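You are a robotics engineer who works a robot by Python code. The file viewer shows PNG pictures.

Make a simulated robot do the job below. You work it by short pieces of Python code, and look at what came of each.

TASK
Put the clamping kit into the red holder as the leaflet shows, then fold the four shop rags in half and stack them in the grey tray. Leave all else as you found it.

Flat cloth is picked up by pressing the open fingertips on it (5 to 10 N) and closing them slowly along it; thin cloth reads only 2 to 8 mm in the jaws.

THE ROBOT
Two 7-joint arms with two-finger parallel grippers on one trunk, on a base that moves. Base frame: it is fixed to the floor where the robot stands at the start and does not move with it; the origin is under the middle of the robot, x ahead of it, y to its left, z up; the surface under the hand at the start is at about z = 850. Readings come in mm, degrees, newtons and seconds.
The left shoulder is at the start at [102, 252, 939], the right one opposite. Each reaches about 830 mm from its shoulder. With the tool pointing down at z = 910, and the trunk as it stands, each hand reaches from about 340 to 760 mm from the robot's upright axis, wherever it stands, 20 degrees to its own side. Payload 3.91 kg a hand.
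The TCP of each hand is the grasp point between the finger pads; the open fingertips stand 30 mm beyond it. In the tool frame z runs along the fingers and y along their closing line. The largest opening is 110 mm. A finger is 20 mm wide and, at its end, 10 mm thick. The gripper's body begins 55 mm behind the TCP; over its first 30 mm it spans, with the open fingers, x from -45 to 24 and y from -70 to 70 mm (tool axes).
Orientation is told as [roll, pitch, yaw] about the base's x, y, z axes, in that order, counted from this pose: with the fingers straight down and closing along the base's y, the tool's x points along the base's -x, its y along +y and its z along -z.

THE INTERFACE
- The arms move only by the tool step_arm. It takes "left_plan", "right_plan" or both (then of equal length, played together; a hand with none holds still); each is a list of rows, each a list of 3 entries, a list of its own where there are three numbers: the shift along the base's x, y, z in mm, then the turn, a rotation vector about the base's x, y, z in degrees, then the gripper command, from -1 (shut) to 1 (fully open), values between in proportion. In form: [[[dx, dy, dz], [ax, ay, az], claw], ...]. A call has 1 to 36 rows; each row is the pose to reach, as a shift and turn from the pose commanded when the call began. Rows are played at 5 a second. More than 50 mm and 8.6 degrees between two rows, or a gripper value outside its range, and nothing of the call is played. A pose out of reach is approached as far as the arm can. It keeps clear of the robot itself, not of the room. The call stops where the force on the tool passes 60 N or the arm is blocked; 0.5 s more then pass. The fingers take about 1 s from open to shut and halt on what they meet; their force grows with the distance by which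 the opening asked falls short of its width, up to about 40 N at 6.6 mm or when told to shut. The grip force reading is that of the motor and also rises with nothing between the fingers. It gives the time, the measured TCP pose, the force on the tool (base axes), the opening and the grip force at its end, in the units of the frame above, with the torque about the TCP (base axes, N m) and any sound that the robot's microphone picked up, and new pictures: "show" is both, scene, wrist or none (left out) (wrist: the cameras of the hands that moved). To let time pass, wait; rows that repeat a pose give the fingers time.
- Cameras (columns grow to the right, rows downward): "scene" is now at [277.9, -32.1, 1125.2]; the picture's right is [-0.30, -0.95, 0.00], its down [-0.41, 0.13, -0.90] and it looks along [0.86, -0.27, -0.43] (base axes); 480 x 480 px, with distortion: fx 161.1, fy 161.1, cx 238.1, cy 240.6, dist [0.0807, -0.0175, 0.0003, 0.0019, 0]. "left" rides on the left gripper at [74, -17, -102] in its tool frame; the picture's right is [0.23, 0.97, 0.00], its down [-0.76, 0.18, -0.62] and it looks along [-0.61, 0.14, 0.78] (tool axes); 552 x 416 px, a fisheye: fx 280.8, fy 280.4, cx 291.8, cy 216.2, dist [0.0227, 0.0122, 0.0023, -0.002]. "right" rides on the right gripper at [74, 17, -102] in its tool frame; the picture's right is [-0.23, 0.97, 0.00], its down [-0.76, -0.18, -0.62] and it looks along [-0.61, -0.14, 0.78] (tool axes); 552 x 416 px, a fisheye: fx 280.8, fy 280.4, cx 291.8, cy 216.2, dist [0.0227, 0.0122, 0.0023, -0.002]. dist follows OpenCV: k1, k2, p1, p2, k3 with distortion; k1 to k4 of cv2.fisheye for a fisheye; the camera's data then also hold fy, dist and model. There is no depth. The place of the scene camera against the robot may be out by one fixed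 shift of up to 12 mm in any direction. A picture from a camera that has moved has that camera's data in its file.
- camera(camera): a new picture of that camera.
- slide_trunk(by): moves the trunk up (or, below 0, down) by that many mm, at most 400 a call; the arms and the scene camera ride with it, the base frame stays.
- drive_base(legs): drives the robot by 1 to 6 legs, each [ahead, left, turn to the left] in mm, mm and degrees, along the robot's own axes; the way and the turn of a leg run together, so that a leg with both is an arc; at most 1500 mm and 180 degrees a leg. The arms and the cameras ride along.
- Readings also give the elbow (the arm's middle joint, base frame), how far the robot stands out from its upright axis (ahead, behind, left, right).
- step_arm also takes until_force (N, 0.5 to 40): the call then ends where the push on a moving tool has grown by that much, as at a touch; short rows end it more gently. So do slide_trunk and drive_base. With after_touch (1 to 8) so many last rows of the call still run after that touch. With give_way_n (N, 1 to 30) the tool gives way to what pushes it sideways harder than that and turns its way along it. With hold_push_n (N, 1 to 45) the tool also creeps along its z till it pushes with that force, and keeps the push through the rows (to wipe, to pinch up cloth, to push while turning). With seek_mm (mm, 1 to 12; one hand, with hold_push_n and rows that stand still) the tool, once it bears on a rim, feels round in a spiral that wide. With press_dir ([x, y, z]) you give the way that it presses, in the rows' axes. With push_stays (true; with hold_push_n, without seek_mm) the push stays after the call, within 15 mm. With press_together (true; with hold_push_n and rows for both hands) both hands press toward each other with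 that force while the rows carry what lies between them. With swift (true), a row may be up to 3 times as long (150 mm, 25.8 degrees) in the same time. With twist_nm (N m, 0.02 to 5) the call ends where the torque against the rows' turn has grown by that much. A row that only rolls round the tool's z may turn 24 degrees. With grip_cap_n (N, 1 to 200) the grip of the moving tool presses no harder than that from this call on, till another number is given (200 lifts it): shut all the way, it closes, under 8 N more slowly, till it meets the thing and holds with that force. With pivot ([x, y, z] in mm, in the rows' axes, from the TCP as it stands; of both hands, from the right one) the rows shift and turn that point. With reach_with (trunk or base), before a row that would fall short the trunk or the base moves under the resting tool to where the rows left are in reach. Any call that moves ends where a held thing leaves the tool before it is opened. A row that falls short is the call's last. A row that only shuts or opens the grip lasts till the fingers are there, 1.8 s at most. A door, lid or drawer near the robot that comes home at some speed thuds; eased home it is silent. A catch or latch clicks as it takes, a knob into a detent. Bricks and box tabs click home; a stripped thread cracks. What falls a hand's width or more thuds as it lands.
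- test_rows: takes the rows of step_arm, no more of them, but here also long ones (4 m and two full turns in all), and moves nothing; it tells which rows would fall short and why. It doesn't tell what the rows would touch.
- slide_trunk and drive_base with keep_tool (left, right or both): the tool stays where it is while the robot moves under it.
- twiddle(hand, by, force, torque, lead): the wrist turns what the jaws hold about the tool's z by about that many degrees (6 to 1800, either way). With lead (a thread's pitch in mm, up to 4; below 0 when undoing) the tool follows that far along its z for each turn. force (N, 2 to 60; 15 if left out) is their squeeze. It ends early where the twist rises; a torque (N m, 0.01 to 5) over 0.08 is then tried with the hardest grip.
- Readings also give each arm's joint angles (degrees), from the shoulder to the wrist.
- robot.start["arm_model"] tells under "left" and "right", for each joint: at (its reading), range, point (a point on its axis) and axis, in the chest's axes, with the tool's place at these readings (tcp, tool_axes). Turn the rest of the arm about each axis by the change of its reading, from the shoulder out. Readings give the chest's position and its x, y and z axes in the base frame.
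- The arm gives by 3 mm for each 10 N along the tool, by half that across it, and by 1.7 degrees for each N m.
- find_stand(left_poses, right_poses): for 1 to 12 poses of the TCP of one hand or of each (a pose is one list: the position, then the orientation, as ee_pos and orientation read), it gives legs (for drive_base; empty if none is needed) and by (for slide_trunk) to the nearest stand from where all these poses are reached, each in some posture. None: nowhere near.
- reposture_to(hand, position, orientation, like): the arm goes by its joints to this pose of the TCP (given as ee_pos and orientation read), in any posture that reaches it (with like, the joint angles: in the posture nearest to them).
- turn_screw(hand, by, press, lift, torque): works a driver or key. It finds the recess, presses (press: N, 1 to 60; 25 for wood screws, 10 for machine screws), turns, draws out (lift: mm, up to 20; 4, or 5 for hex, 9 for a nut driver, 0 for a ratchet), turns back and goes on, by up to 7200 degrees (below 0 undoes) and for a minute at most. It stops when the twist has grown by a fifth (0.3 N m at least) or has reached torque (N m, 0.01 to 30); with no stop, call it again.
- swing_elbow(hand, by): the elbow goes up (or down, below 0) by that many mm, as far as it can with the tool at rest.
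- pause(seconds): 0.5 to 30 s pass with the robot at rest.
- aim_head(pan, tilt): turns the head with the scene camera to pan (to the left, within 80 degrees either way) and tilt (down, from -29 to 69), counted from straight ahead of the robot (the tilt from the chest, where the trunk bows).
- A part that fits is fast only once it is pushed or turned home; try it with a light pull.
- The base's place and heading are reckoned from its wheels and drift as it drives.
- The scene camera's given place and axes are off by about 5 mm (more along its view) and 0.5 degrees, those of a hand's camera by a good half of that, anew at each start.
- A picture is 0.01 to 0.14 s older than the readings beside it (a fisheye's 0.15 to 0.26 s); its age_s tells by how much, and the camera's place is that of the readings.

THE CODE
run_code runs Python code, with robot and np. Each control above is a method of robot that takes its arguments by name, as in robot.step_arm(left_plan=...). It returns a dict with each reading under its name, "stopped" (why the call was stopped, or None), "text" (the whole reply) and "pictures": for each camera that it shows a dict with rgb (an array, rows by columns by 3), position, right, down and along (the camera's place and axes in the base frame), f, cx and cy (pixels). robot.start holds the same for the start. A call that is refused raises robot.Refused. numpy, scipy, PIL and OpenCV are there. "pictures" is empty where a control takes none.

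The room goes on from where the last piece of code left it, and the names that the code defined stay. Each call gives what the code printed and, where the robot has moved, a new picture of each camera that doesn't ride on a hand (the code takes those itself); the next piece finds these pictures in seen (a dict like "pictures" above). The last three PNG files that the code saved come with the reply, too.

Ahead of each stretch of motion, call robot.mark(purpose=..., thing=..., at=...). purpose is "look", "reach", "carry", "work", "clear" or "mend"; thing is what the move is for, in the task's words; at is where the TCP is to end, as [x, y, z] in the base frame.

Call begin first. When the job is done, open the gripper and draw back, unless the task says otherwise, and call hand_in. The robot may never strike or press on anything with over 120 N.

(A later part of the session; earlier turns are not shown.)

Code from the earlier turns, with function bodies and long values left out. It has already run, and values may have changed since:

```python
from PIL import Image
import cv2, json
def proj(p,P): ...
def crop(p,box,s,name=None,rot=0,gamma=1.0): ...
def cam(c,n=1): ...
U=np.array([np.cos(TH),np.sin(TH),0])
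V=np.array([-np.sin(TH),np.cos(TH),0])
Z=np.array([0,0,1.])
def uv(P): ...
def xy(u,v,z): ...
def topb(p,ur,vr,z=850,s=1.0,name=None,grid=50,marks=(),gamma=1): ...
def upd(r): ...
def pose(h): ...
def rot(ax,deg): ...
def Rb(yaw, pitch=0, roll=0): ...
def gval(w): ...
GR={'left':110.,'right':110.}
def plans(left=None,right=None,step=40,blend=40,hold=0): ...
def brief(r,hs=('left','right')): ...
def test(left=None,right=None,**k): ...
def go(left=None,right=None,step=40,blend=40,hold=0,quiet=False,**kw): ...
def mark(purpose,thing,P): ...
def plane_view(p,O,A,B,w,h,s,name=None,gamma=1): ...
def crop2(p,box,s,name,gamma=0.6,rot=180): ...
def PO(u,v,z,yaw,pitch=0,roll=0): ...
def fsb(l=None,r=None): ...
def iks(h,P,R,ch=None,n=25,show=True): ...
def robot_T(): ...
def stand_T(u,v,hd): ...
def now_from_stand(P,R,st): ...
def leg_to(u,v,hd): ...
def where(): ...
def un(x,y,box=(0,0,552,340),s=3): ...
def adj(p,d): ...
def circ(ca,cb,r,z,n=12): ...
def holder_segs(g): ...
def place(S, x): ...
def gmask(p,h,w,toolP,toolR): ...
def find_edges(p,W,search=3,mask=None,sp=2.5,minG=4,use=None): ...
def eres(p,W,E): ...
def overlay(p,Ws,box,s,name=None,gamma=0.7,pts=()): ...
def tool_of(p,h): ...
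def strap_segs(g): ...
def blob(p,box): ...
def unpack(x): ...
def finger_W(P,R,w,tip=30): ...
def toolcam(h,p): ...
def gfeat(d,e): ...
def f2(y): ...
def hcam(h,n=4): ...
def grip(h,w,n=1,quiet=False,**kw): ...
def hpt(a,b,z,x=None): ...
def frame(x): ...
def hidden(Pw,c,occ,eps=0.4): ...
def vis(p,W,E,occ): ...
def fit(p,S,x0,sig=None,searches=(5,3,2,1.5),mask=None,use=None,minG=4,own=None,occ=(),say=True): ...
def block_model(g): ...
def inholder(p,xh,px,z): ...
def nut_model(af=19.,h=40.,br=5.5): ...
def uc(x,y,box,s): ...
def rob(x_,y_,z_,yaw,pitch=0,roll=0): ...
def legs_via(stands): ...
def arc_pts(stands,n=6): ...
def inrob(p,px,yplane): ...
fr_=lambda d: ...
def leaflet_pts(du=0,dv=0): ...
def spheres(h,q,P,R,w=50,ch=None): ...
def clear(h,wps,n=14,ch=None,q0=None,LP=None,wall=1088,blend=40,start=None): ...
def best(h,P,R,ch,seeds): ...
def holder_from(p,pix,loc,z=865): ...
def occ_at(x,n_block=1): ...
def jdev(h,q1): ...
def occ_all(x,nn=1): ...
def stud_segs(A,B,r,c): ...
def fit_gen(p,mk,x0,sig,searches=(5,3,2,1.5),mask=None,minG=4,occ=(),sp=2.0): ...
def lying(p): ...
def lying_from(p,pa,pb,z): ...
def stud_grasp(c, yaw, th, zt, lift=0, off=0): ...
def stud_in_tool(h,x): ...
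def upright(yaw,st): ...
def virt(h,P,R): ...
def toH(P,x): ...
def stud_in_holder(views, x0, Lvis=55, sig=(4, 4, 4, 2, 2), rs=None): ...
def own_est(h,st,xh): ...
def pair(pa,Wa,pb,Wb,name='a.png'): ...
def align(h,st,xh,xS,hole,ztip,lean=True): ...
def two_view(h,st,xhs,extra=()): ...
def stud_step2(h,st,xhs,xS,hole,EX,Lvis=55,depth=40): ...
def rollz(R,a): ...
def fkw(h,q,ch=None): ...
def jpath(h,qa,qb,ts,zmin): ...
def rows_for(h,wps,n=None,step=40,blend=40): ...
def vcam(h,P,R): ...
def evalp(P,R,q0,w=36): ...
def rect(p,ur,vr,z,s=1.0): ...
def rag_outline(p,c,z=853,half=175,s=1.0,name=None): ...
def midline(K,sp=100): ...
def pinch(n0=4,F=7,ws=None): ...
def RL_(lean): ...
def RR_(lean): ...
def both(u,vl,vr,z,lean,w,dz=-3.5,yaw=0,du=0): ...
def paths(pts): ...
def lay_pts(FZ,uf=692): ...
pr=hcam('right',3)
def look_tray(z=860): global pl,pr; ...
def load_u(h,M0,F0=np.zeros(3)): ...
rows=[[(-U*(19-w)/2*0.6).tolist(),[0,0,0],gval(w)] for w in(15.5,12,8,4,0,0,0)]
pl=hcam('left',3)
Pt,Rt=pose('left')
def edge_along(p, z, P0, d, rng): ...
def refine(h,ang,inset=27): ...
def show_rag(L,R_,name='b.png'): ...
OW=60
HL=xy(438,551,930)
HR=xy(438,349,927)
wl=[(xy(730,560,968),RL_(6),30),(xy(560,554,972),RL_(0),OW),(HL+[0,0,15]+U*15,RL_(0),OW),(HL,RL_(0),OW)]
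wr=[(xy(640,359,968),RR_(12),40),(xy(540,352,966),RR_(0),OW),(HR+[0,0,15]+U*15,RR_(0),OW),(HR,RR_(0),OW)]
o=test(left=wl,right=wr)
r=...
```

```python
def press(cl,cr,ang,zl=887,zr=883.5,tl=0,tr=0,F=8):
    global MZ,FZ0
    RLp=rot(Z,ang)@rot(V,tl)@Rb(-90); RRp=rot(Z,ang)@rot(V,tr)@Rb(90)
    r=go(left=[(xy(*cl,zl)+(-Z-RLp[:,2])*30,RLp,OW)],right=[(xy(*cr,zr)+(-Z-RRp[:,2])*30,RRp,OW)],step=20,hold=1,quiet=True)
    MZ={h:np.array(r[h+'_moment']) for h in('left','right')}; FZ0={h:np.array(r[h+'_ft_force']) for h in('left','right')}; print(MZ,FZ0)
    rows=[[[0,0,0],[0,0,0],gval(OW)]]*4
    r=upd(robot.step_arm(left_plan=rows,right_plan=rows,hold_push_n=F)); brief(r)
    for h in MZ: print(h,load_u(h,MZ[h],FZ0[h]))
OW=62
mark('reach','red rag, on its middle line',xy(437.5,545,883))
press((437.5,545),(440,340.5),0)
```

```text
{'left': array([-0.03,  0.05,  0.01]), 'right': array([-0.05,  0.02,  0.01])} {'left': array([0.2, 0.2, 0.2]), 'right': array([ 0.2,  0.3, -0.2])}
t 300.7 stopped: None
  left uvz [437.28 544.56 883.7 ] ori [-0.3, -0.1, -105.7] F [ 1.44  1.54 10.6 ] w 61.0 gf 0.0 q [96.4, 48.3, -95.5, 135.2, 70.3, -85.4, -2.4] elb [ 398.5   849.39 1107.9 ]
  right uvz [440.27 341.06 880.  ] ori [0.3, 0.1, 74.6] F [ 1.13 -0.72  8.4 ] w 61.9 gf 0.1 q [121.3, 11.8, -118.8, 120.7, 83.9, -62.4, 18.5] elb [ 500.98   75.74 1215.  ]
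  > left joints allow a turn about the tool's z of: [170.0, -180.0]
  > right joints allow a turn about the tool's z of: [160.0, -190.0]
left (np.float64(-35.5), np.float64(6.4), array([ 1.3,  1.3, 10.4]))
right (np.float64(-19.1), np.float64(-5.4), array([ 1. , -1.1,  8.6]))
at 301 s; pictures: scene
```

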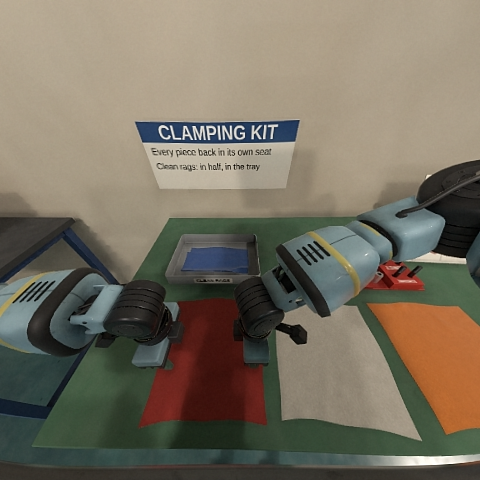

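```python
def tilt(tl,tr,ang=0,F=8):
    ax=rot(Z,ang)@V; pls={}
    for h,t in(('left',tl),('right',tr)):
        P,R=pose(h); d=R[:,2]*30; sh=d-rot(ax,t)@d
        pls[h+'_plan']=[[sh.tolist(),(ax*t).tolist(),gval(OW)]]*4
    r=upd(robot.step_arm(**pls,hold_push_n=F))
    for h in MZ: print(h,r[h+'_orientation'],uv(r[h+'_ee_pos']),load_u(h,MZ[h],FZ0[h]))
mark('work','red rag: pinch it up along the middle line',xy(437.5,545,883))
tilt(1.4,0.4)
```

```text
left [-1.0, 0.0, -105.7] [437.78 544.6  883.8 ] (np.float64(31.2), np.float64(8.0), array([-1.3, -0.6,  6.9]))
right [0.3, 0.2, 74.6] [440.27 341.06 880.  ] (np.float64(-17.9), np.float64(-6.8), array([ 1. , -1. ,  7.9]))
at 302 s; pictures: scene
```

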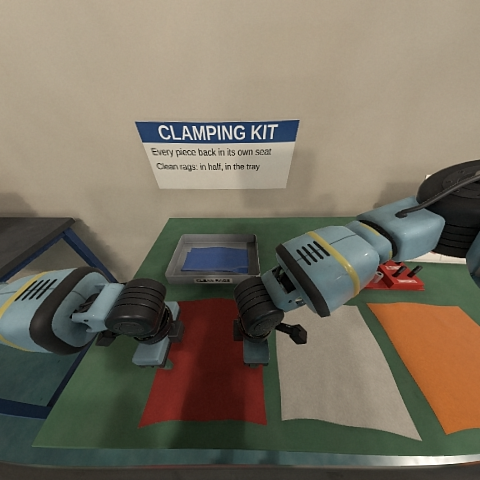

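```python
tilt(-0.55,0.4)
```

```text
left [-0.6, 0.0, -105.5] [437.59 544.55 883.6 ] (np.float64(4.8), np.float64(11.8), array([-0.4, -0.2,  9.2]))
right [0.5, 0.2, 74.6] [440.36 341.09 880.  ] (np.float64(18.4), np.float64(-6.1), array([-0.2, -0.7,  7.6]))
at 303 s; pictures: scene
```

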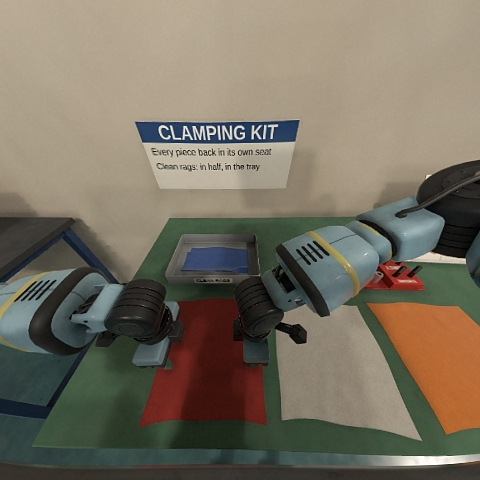

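```python
def close_and_measure(ang=0,F=9):
    global pl,pr
    ws=list(np.linspace(OW,8,13)[1:])+[0,0,0]
    rows=[[[0,0,0],[0,0,0],gval(w)] for w in ws]
    r=upd(robot.step_arm(left_plan=rows,right_plan=rows,hold_push_n=F)); GR['left']=GR['right']=0; brief(r)
    pl=hcam('left',3); pr=hcam('right',3); a=np.radians(ang); du=np.array([np.cos(a),np.sin(a)]); out=[]
    for h,p_,z in(('left',pl,854),('right',pr,851)):
        c=uv(pose(h)[0])[:2]; tb,mb=edge_along(p_,z,c,du,(72,134)); tf,mf=edge_along(p_,z,c,-du,(72,134)); print(h,'back',tb,'front',tf)
        out.append((c,p_,[c+du*tb,c-du*tf,c]))
    show_rag(*out)
    I=Image.new('RGB',(1104,1000)); I.paste(crop(pl,(0,40,552,290),2,rot=180,gamma=0.7),(0,0)); I.paste(crop(pr,(0,40,552,290),2,rot=180,gamma=0.7),(0,500)); I.save('a.png')
close_and_measure()
```

```text
t 304.0 stopped: stopped in row 2 (left hand): the held thing left the tool; the commanded pose is now the measured one
  left uvz [439.1  544.34 884.3 ] ori [-1.0, 0.1, -105.6] F [0.17 0.15 0.3 ] w 51.8 gf 0.0 q [96.5, 48.0, -95.1, 134.5, 71.4, -85.7, -2.8] elb [ 400.07  847.85 1108.  ]
  right uvz [442.64 341.1  880.3 ] ori [0.4, -0.2, 74.6] F [-0.01  0.41  0.2 ] w 51.4 gf 0.0 q [121.3, 12.1, -118.6, 120.5, 84.1, -62.4, 18.0] elb [ 500.46   73.51 1214.  ]
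  > left joints allow a turn about the tool's z of: [170.0, -180.0]
  > right joints allow a turn about the tool's z of: [160.0, -190.0]
  > stopped in row 2 (left hand): the held thing left the tool; the commanded pose is now the measured one
left back 120.5 front 121.5
right back 119.0 front 121.75
at 304 s; pictures: scene, b.png, a.png
```

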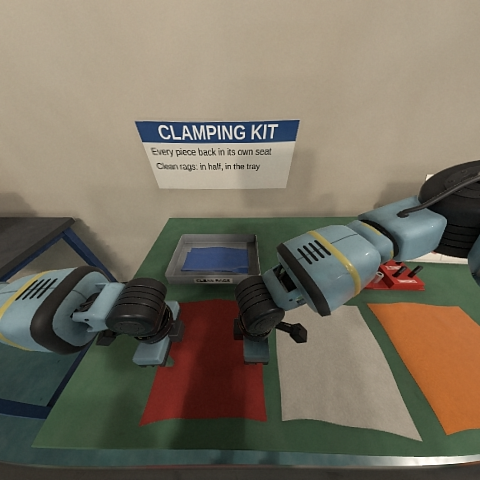

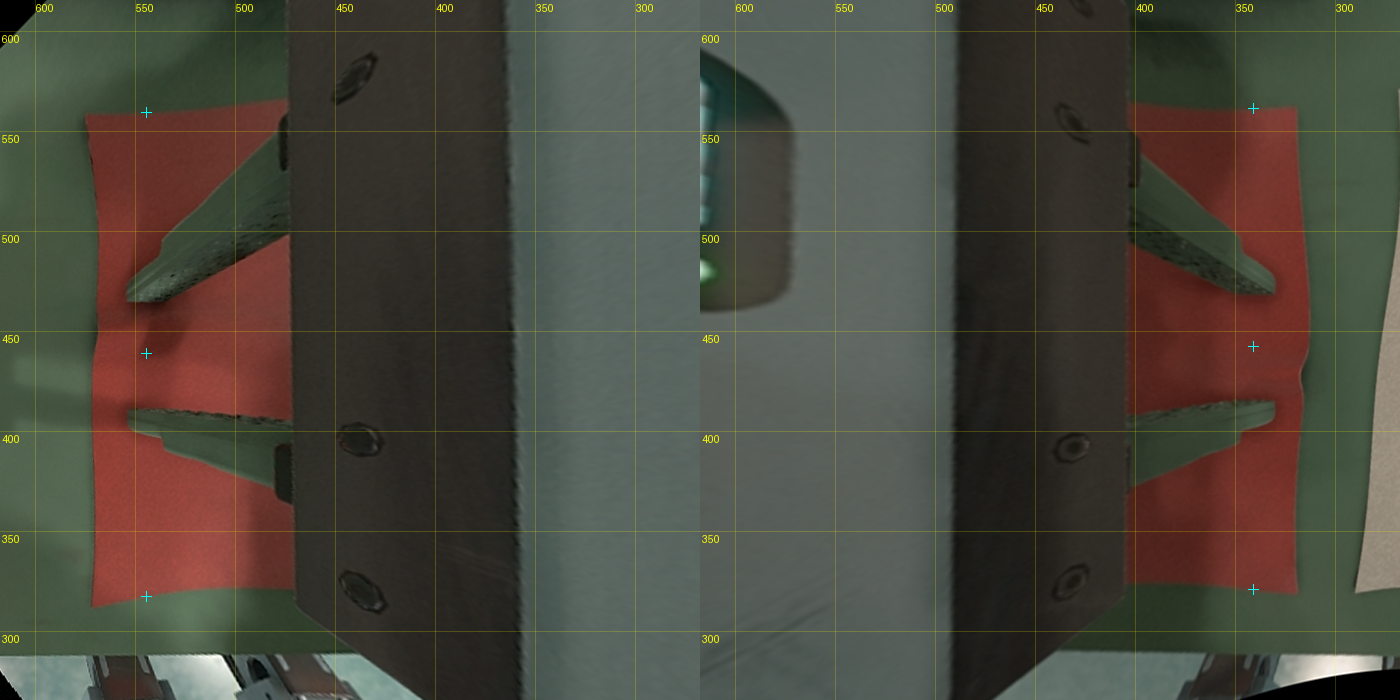

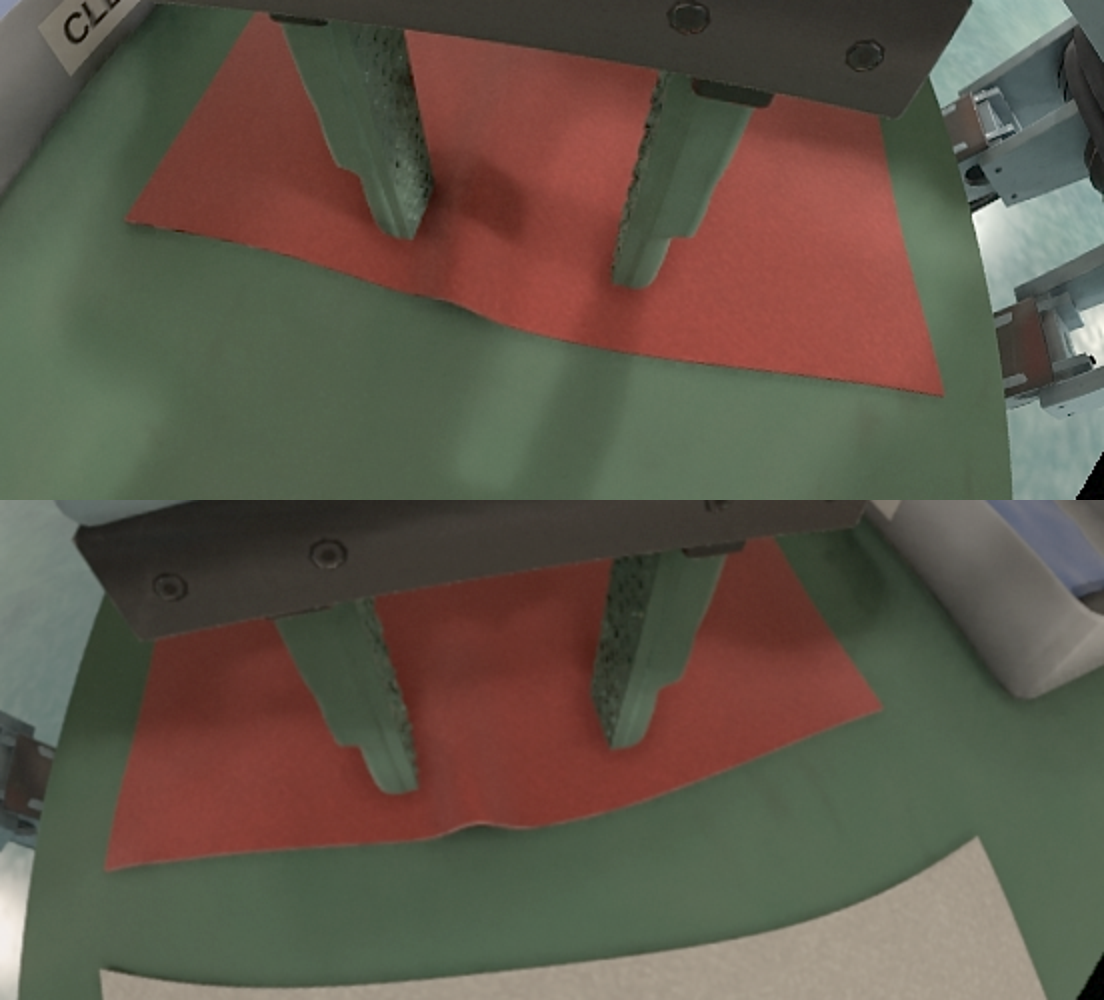

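```python
OW=51.5; GR['left']=GR['right']=OW
rows=[[[0,0,0],[0,0,0],gval(OW)]]*3
r=upd(robot.step_arm(left_plan=rows,right_plan=rows,hold_push_n=8)); brief(r)
for h in MZ: print(h,load_u(h,MZ[h],FZ0[h]))
```

```text
t 309.5 stopped: None
  left uvz [438.72 544.24 883.8 ] ori [-0.7, 0.1, -105.6] F [1.5  0.94 7.1 ] w 51.8 gf 0.0 q [96.3, 48.0, -95.1, 134.6, 70.9, -85.8, -2.7] elb [ 399.88  847.8  1107.  ]
  right uvz [442.52 341.17 879.8 ] ori [0.4, -0.1, 74.5] F [ 0.35 -0.52  7.4 ] w 51.4 gf 0.1 q [121.1, 12.1, -118.6, 120.4, 84.0, -62.5, 18.0] elb [ 500.7    73.38 1212.9 ]
  > left joints allow a turn about the tool's z of: [170.0, -180.0]
  > right joints allow a turn about the tool's z of: [160.0, -190.0]
left (np.float64(11.9), np.float64(14.0), array([1.4, 0.7, 6.9]))
right (np.float64(-6.8), np.float64(-5.0), array([ 0.2, -0.9,  7.6]))
at 310 s; pictures: scene
```

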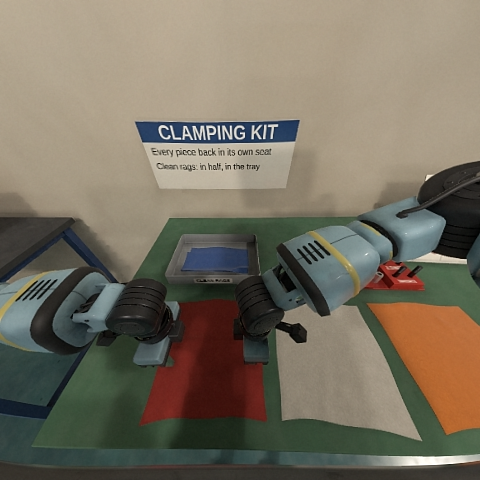

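```python
def close_and_measure(ang=0,F=9,n0=0):
    global pl,pr
    n=int(round(OW/5.4)); ws=[OW]*n0+list(np.linspace(OW,0,n+1)[1:])+[0]
    rows=[[[0,0,0],[0,0,0],gval(w)] for w in ws]
    r=upd(robot.step_arm(left_plan=rows,right_plan=rows,hold_push_n=F)); GR['left']=GR['right']=0; brief(r)
    pl=hcam('left',3); pr=hcam('right',3); a=np.radians(ang); du=np.array([np.cos(a),np.sin(a)]); out=[]
    for h,p_,z in(('left',pl,854),('right',pr,851)):
        c=uv(pose(h)[0])[:2]; tb,mb=edge_along(p_,z,c,du,(72,134)); tf,mf=edge_along(p_,z,c,-du,(72,134)); print(h,'back',tb,'front',tf)
        out.append((c,p_,[c+du*tb,c-du*tf,c]))
    show_rag(*out)
    I=Image.new('RGB',(1104,1000)); I.paste(crop(pl,(0,40,552,290),2,rot=180,gamma=0.7),(0,0)); I.paste(crop(pr,(0,40,552,290),2,rot=180,gamma=0.7),(0,500)); I.save('a.png')
close_and_measure(F=8)
```

```text
t 311.5 stopped: stopped in row 4 (right hand): the held thing left the tool; the commanded pose is now the measured one
  left uvz [438.51 543.87 884.3 ] ori [-0.6, 0.1, -105.6] F [0.48 0.13 0.2 ] w 28.9 gf 0.2 q [96.3, 48.0, -95.0, 134.8, 70.9, -85.9, -2.6] elb [ 399.88  847.8  1107.  ]
  right uvz [441.34 341.67 880.4 ] ori [0.3, 0.1, 74.5] F [0.21 0.37 0.  ] w 29.3 gf 0.0 q [121.2, 11.9, -118.4, 120.6, 84.0, -62.8, 18.5] elb [ 501.27   74.68 1214.  ]
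  > left joints allow a turn about the tool's z of: [170.0, -180.0]
  > right joints allow a turn about the tool's z of: [160.0, -190.0]
  > stopped in row 4 (right hand): the held thing left the tool; the commanded pose is now the measured one
left back 110.5 front 115.0
right back 112.0 front 112.5
at 312 s; pictures: scene, b.png, a.png
```

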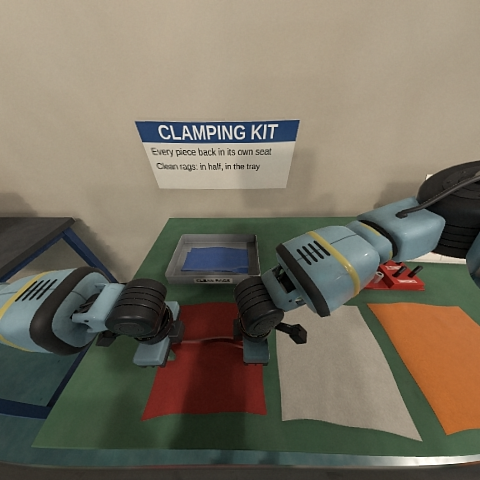

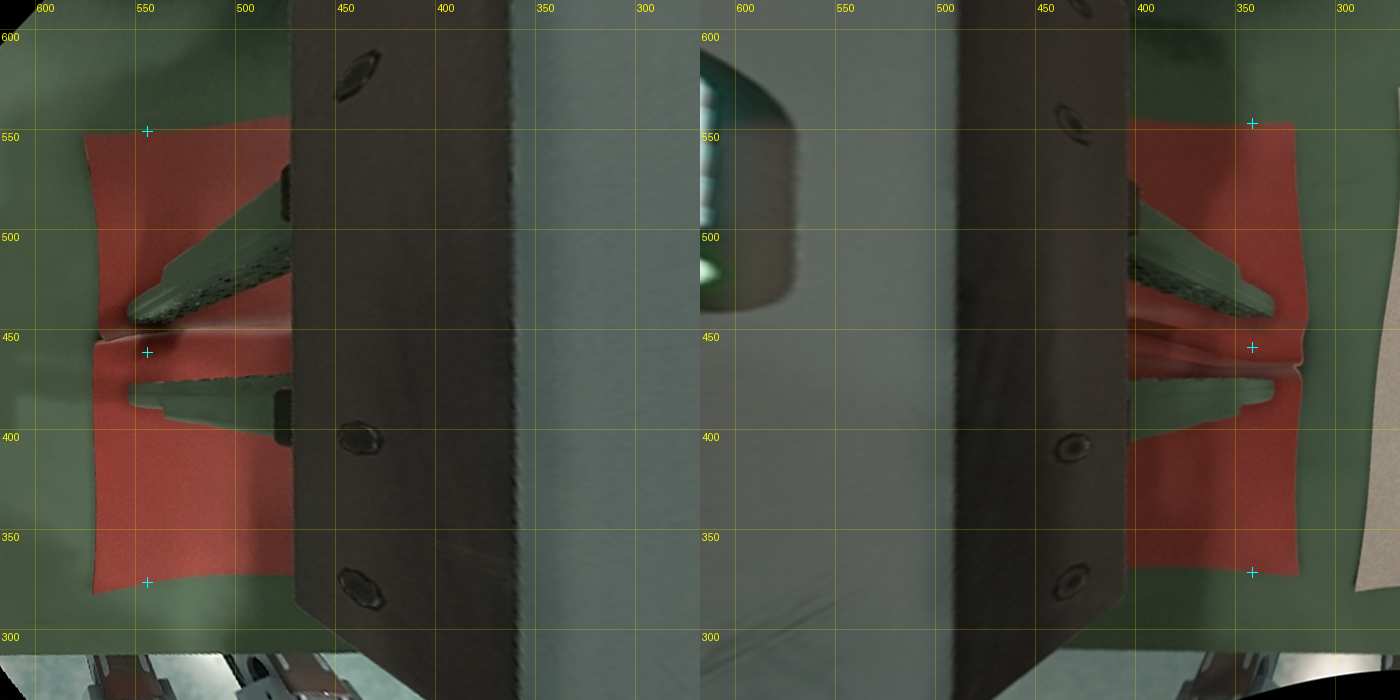

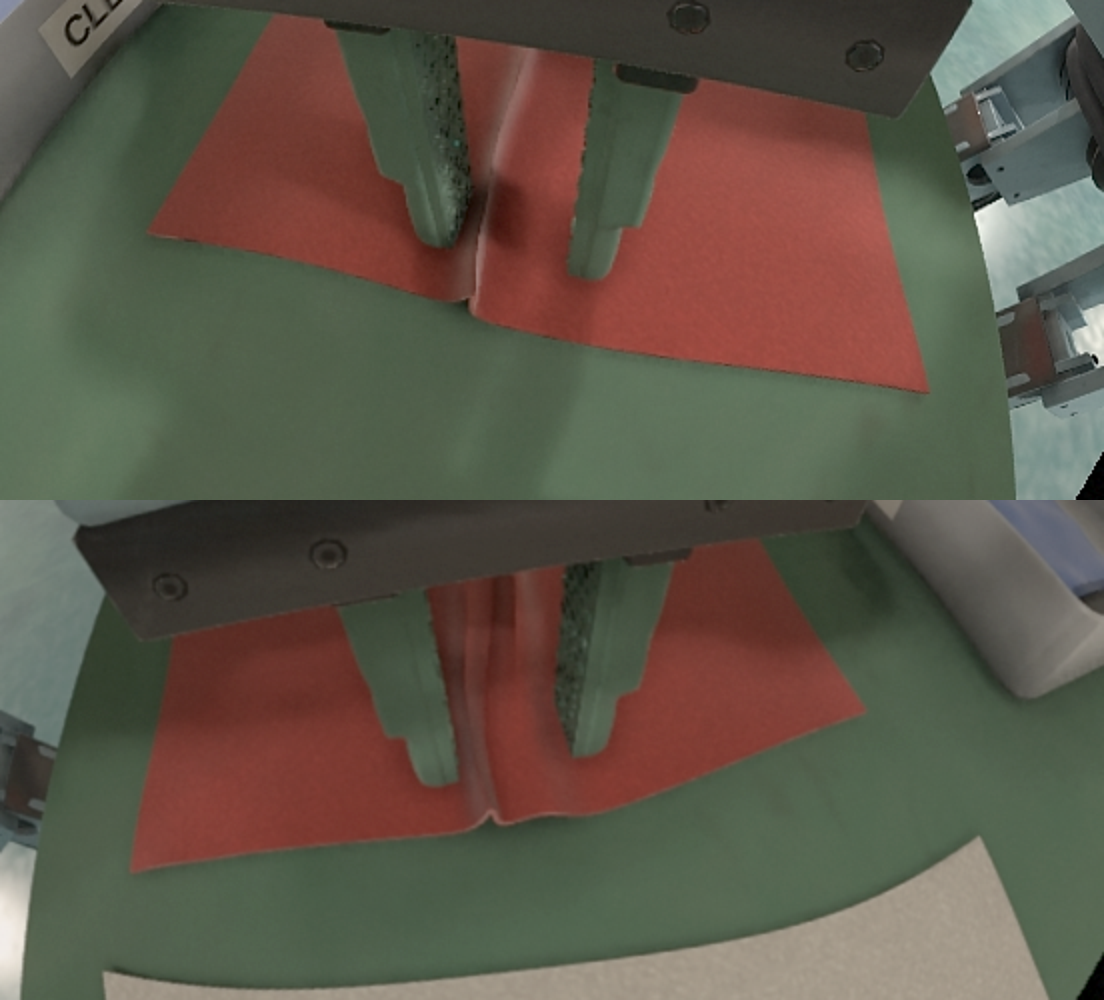

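```python
OW=29; GR['left']=GR['right']=OW
close_and_measure(F=6.5,n0=4)
```

```text
t 318.9 stopped: stopped in row 8 (left hand): the held thing left the tool; the commanded pose is now the measured one
  left uvz [440.62 543.73 884.  ] ori [-0.3, 0.0, -105.5] F [0.66 0.6  0.5 ] w 5.6 gf 0.8 q [96.0, 48.0, -94.7, 134.7, 70.5, -86.0, -2.6] elb [ 399.88  847.8  1106.  ]
  right uvz [442.18 342.01 880.3 ] ori [0.1, 0.3, 74.4] F [0.09 0.44 0.  ] w 4.4 gf 0.5 q [121.0, 11.8, -118.2, 120.4, 83.9, -63.2, 18.5] elb [ 500.88   75.71 1213.  ]
  > left joints allow a turn about the tool's z of: [170.0, -180.0]
  > right joints allow a turn about the tool's z of: [160.0, -190.0]
  > stopped in row 8 (left hand): the held thing left the tool; the commanded pose is now the measured one
left back 98.5 front 109.75
right back 100.0 front 99.75
at 319 s; pictures: scene, b.png, a.png
```

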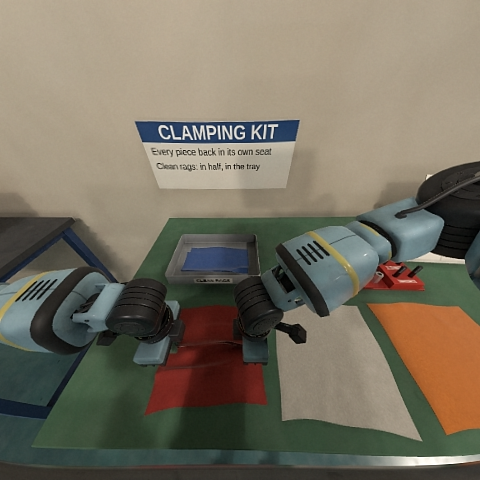

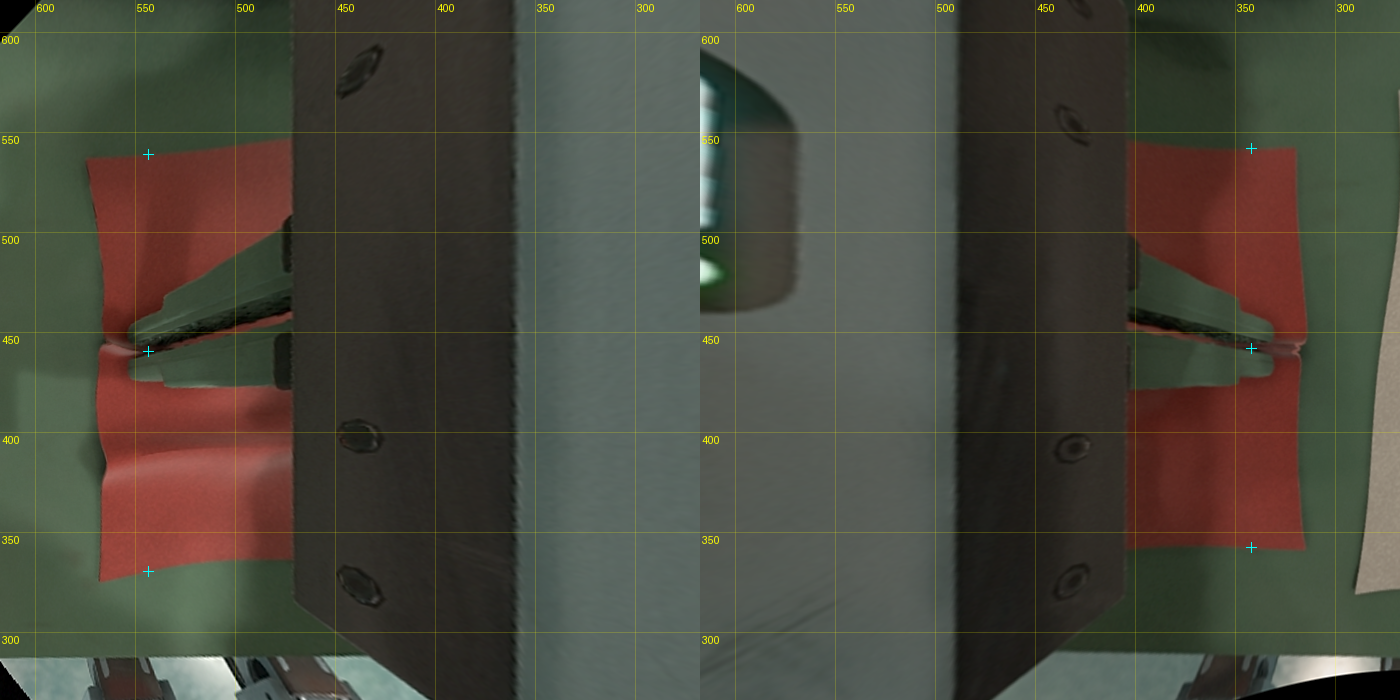

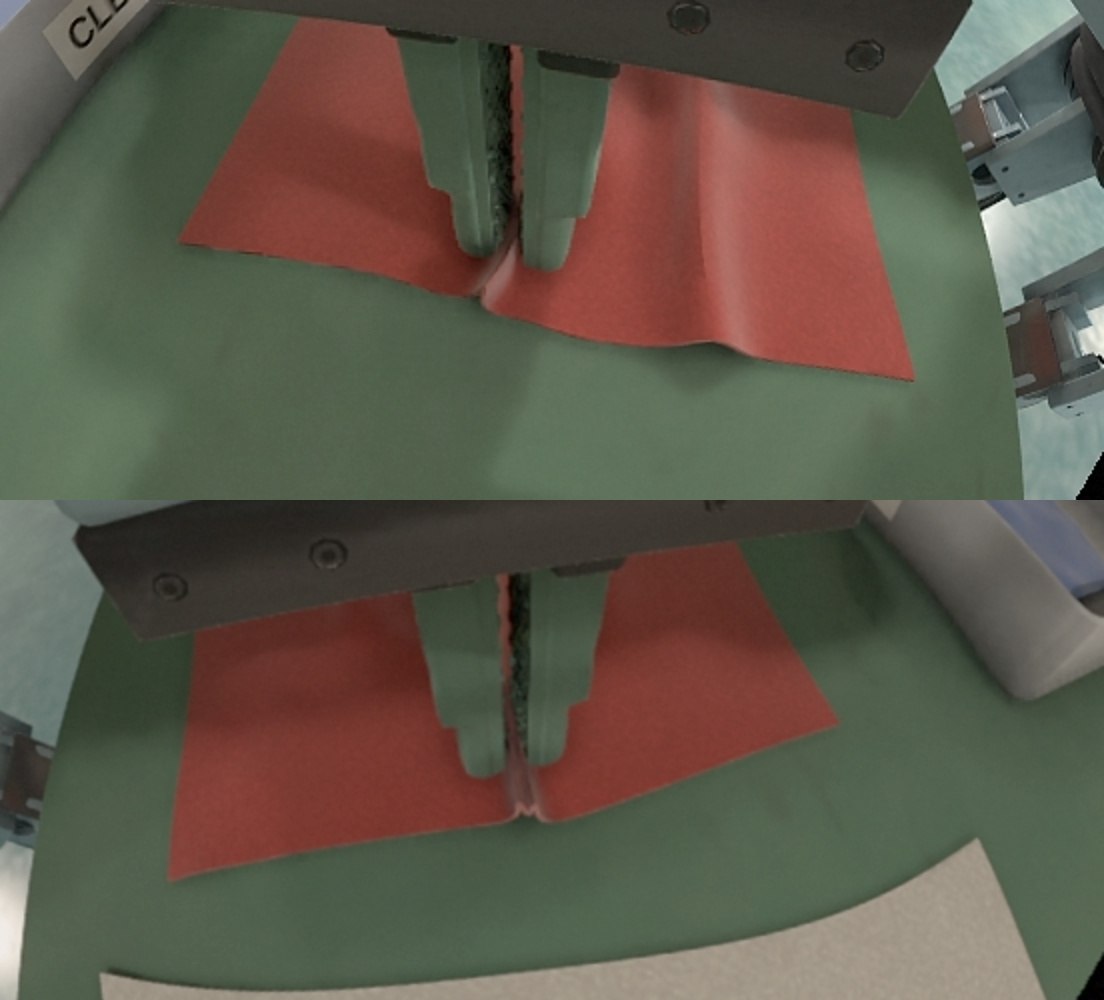

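```python
rows=[[[0,0,0],[0,0,0],-1]]*2
r=upd(robot.step_arm(left_plan=rows,right_plan=rows)); GR['left']=GR['right']=0; brief(r)
PL,RL=pose('left'); PR,RR=pose('right'); SP=np.linalg.norm((PL-PR)[:2]); print(SP)
if min(r['left_grip_width'],r['right_grip_width'])>1.2:
    mark('work','red rag: lift it so that it hangs folded in half',xy(470,545,1060))
    a,b=uv(PL),uv(PR)
    wl=[(PL+[0,0,25],RL,0),(xy(a[0]+8,a[1],985),RL_(0),0),(xy(a[0]+40,a[1]+2,1050),RL_(0),0)]
    wr=[(PR+[0,0,25],RR,0),(xy(a[0]+8,a[1]-SP,981.5),RR_(0),0),(xy(a[0]+40,a[1]+2-SP,1046.5),RR_(0),0)]
    r=go(left=wl,right=wr,step=24,hold=2)
    pl=hcam('left',3); pr=hcam('right',3)
    I=Image.new('RGB',(1104,1000)); I.paste(crop(pl,(0,40,552,290),2,rot=180,gamma=0.7),(0,0)); I.paste(crop(pr,(0,40,552,290),2,rot=180,gamma=0.7),(0,500)); I.save('a.png')
    S=cam('scene',4); crop(S,(100,200,340,400),4,'c.png',gamma=0.7)
```

```text
t 319.9 stopped: None
  left uvz [440.81 543.78 884.3 ] ori [-0.3, 0.0, -105.5] F [0.4  0.42 0.3 ] w 2.0 gf 40.6 q [96.0, 48.0, -94.6, 134.6, 70.6, -85.9, -2.7] elb [ 399.88  847.8  1106.  ]
  right uvz [442.31 341.94 880.6 ] ori [0.1, 0.2, 74.4] F [-0.01  0.41 -0.6 ] w 2.8 gf 37.0 q [121.0, 11.8, -118.2, 120.5, 83.8, -63.2, 18.6] elb [ 501.15   74.75 1213.1 ]
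  > left joints allow a turn about the tool's z of: [170.0, -180.0]
  > right joints allow a turn about the tool's z of: [160.0, -190.0]
201.84712036588482
t 322.5 stopped: None
  left uvz [ 481.08  546.02 1049.8 ] ori [0.0, -0.1, -105.7] F [ 0.41  0.01 -0.2 ] w 2.0 gf 40.1 q [114.5, 46.9, -79.7, 129.5, 98.6, -98.1, -7.4] elb [ 413.61  843.2  1191.9 ]
  right uvz [ 481.34  344.15 1045.7 ] ori [0.1, 0.3, 74.4] F [-0.08  0.29 -0.7 ] w 2.8 gf 37.6 q [136.1, 17.8, -102.9, 115.9, 108.5, -76.1, 3.9] elb [ 472.66   42.77 1302.  ]
  > left joints allow a turn about the tool's z of: [160.0, -180.0]
  > right joints allow a turn about the tool's z of: [190.0, -180.0]
at 323 s; pictures: scene, a.png, c.png
```

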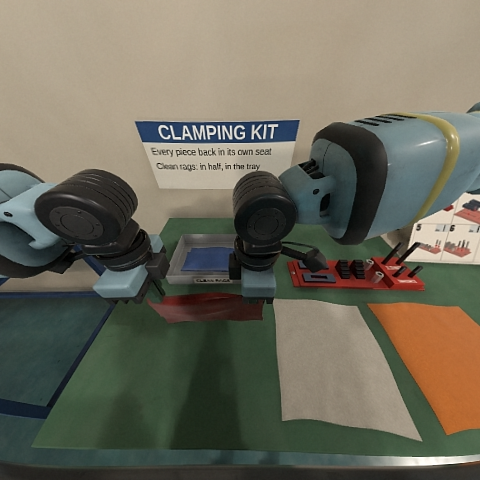

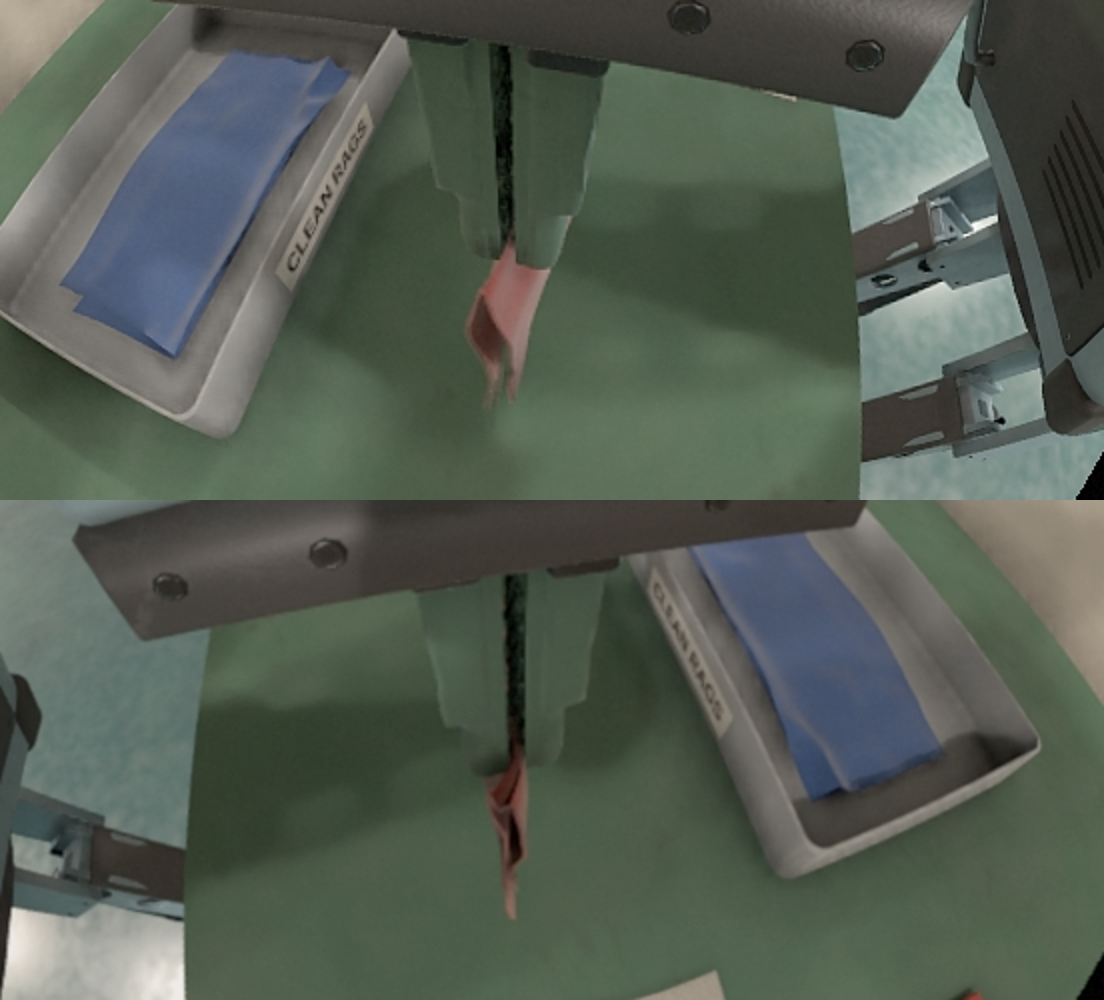

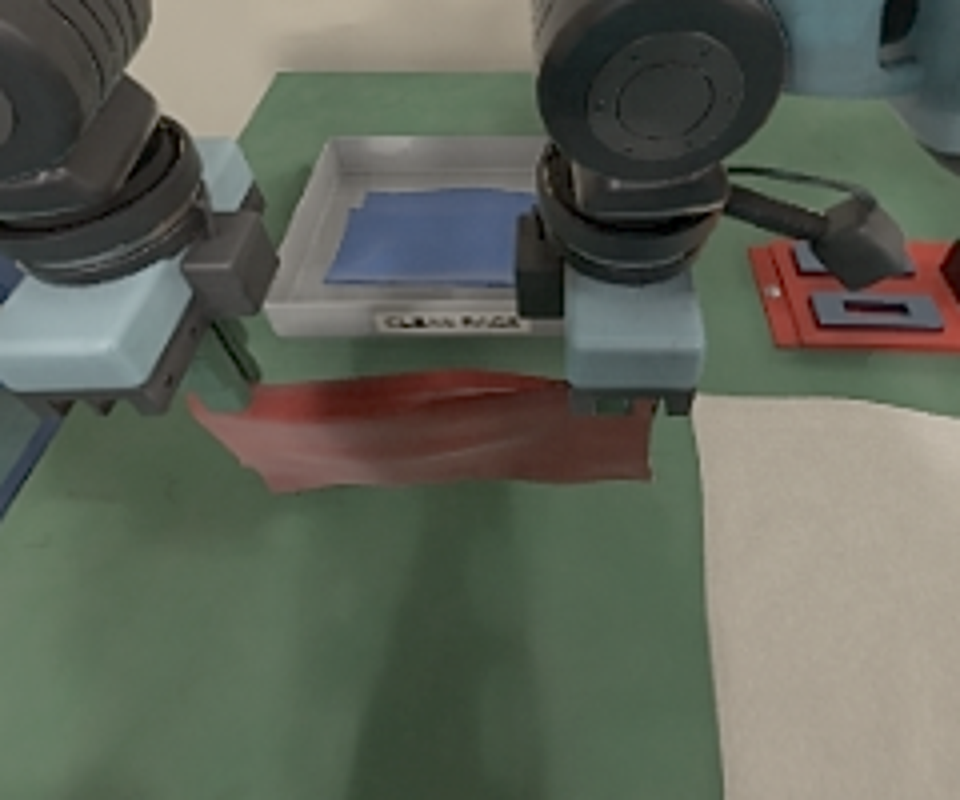

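```python
VL=563; VR=VL-SP; S_=862
mark('carry','red rag, laid folded on the blue one in the tray',xy(679,VL,S_+42))
wl,wr=paths([(580,555,555-SP,1048,5,0),(710,VL,VR,1046,16,0),(801,VL,VR,S_+145,22,0)])
o=test(left=wl,right=wr,step=30)
r=go(left=wl,right=wr,step=30,hold=4,quiet=True)
pts=[(798,S_+131),(789,S_+118),(786,S_+103),(774,S_+90),(744,S_+60),(710,S_+28),(690,S_+14)]
wl,wr=paths([(u_,VL,VR,z_,22,0) for u_,z_ in pts])
r=go(left=wl,right=wr,step=11,blend=5,hold=2)
look_tray(863)
```

```text
every row is in reach
t 331.0 stopped: None
  left uvz [679.1  563.16 903.8 ] ori [21.9, 0.1, -105.6] F [ 1.43  0.81 -0.8 ] w 2.0 gf 40.1 q [99.3, 40.3, -89.2, 100.6, 58.9, -74.1, -26.0] elb [ 431.44  812.96 1115.9 ]
  right uvz [679.31 361.07 900.8 ] ori [-22.0, -0.2, 74.3] F [ 0.05  0.95 -1.6 ] w 2.8 gf 37.0 q [119.8, 7.4, -118.0, 85.4, 75.9, -60.0, -3.9] elb [ 503.14  101.24 1207.  ]
  > left joints allow a turn about the tool's z of: [150.0, -260.0]
  > right joints allow a turn about the tool's z of: [230.0, -170.0]
at 331 s; pictures: scene, a.png, b.png, c.png
```

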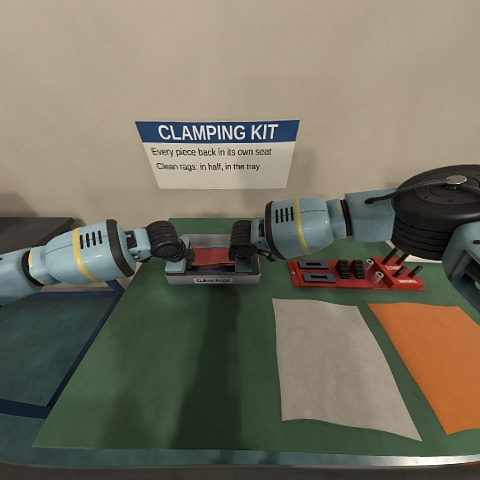

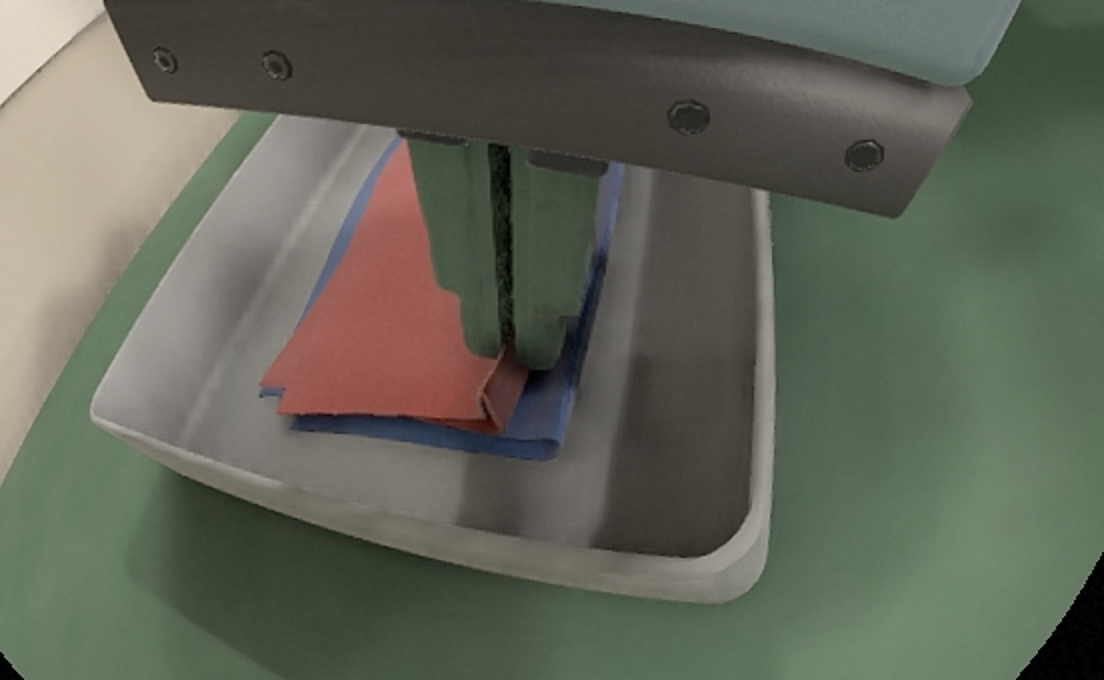

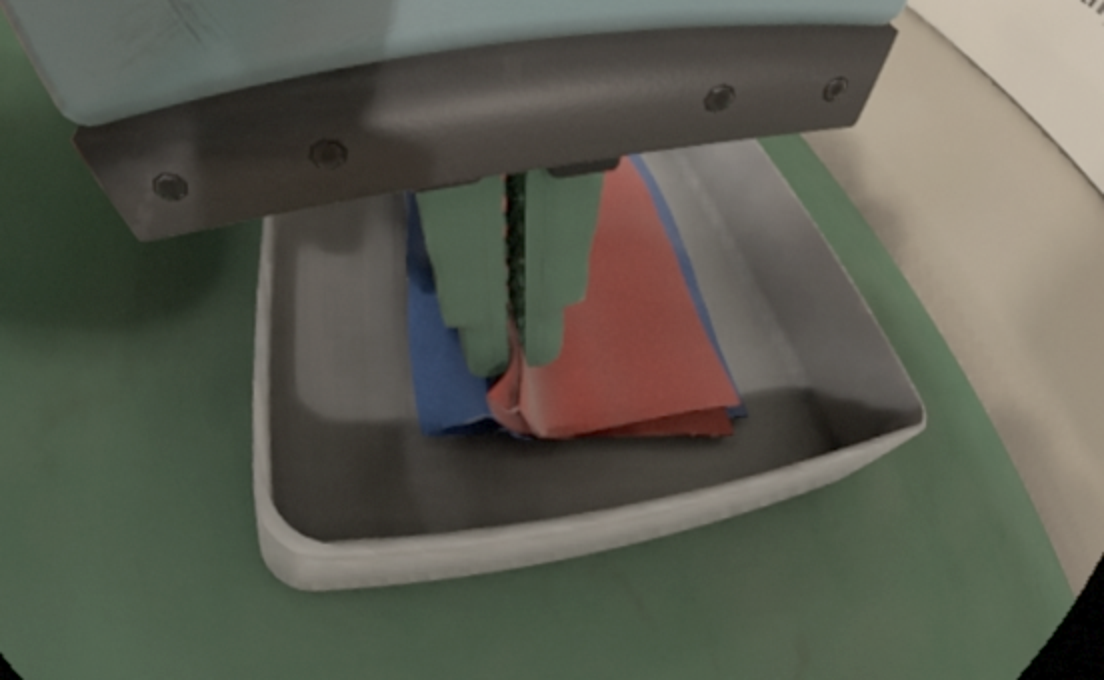

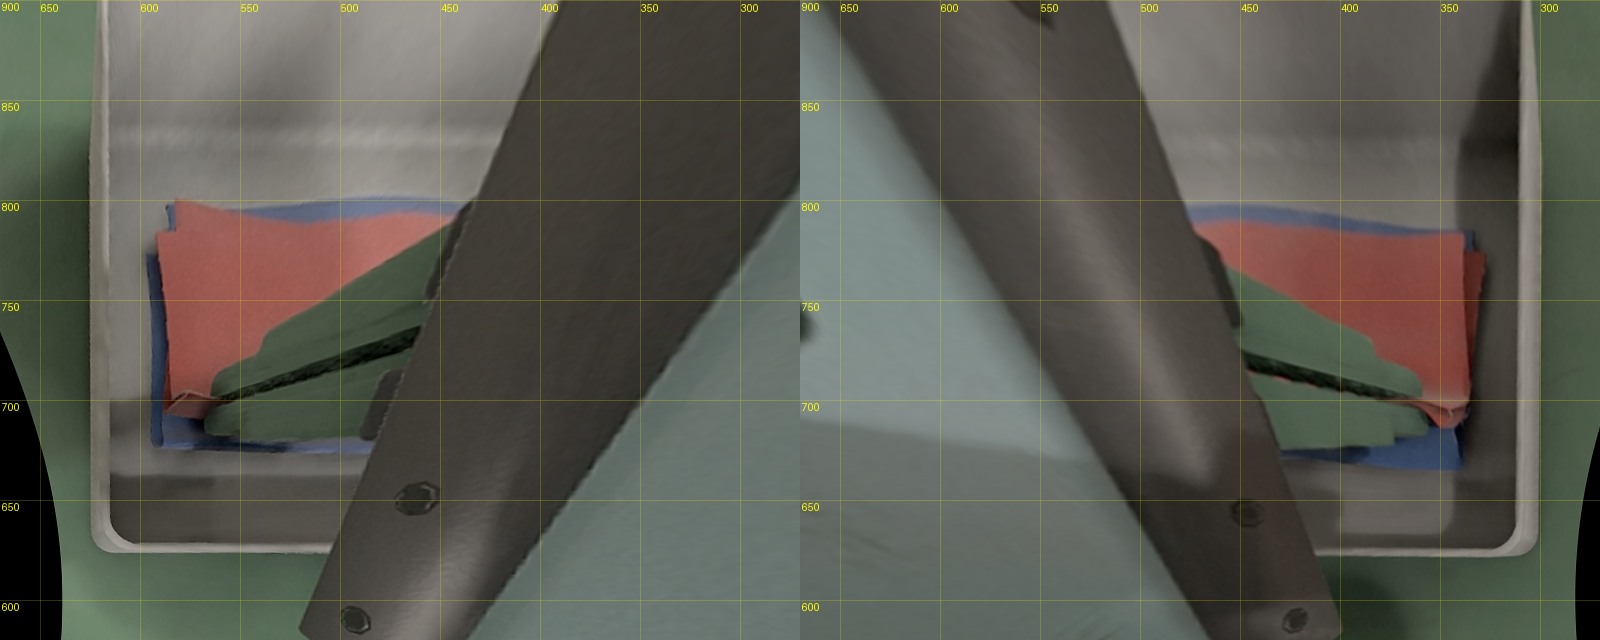

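```python
def release(uf,S_,thing):
    wl,wr=paths([(uf-16,VL,VR,S_+28,22,24),(uf-22,VL,VR,S_+62,18,32)])
    mark('clear',thing,wl[-1][0])
    rows=[[[0,0,0],[0,0,0],gval(20)]]
    upd(robot.step_arm(left_plan=rows,right_plan=rows)); GR['left']=GR['right']=20
    return go(left=wl,right=wr,step=14,blend=8,hold=2,quiet=True)
r=release(690,S_,'red rag'); look_tray(865)
```

```text
at 334 s; pictures: scene, a.png, b.png, c.png
```

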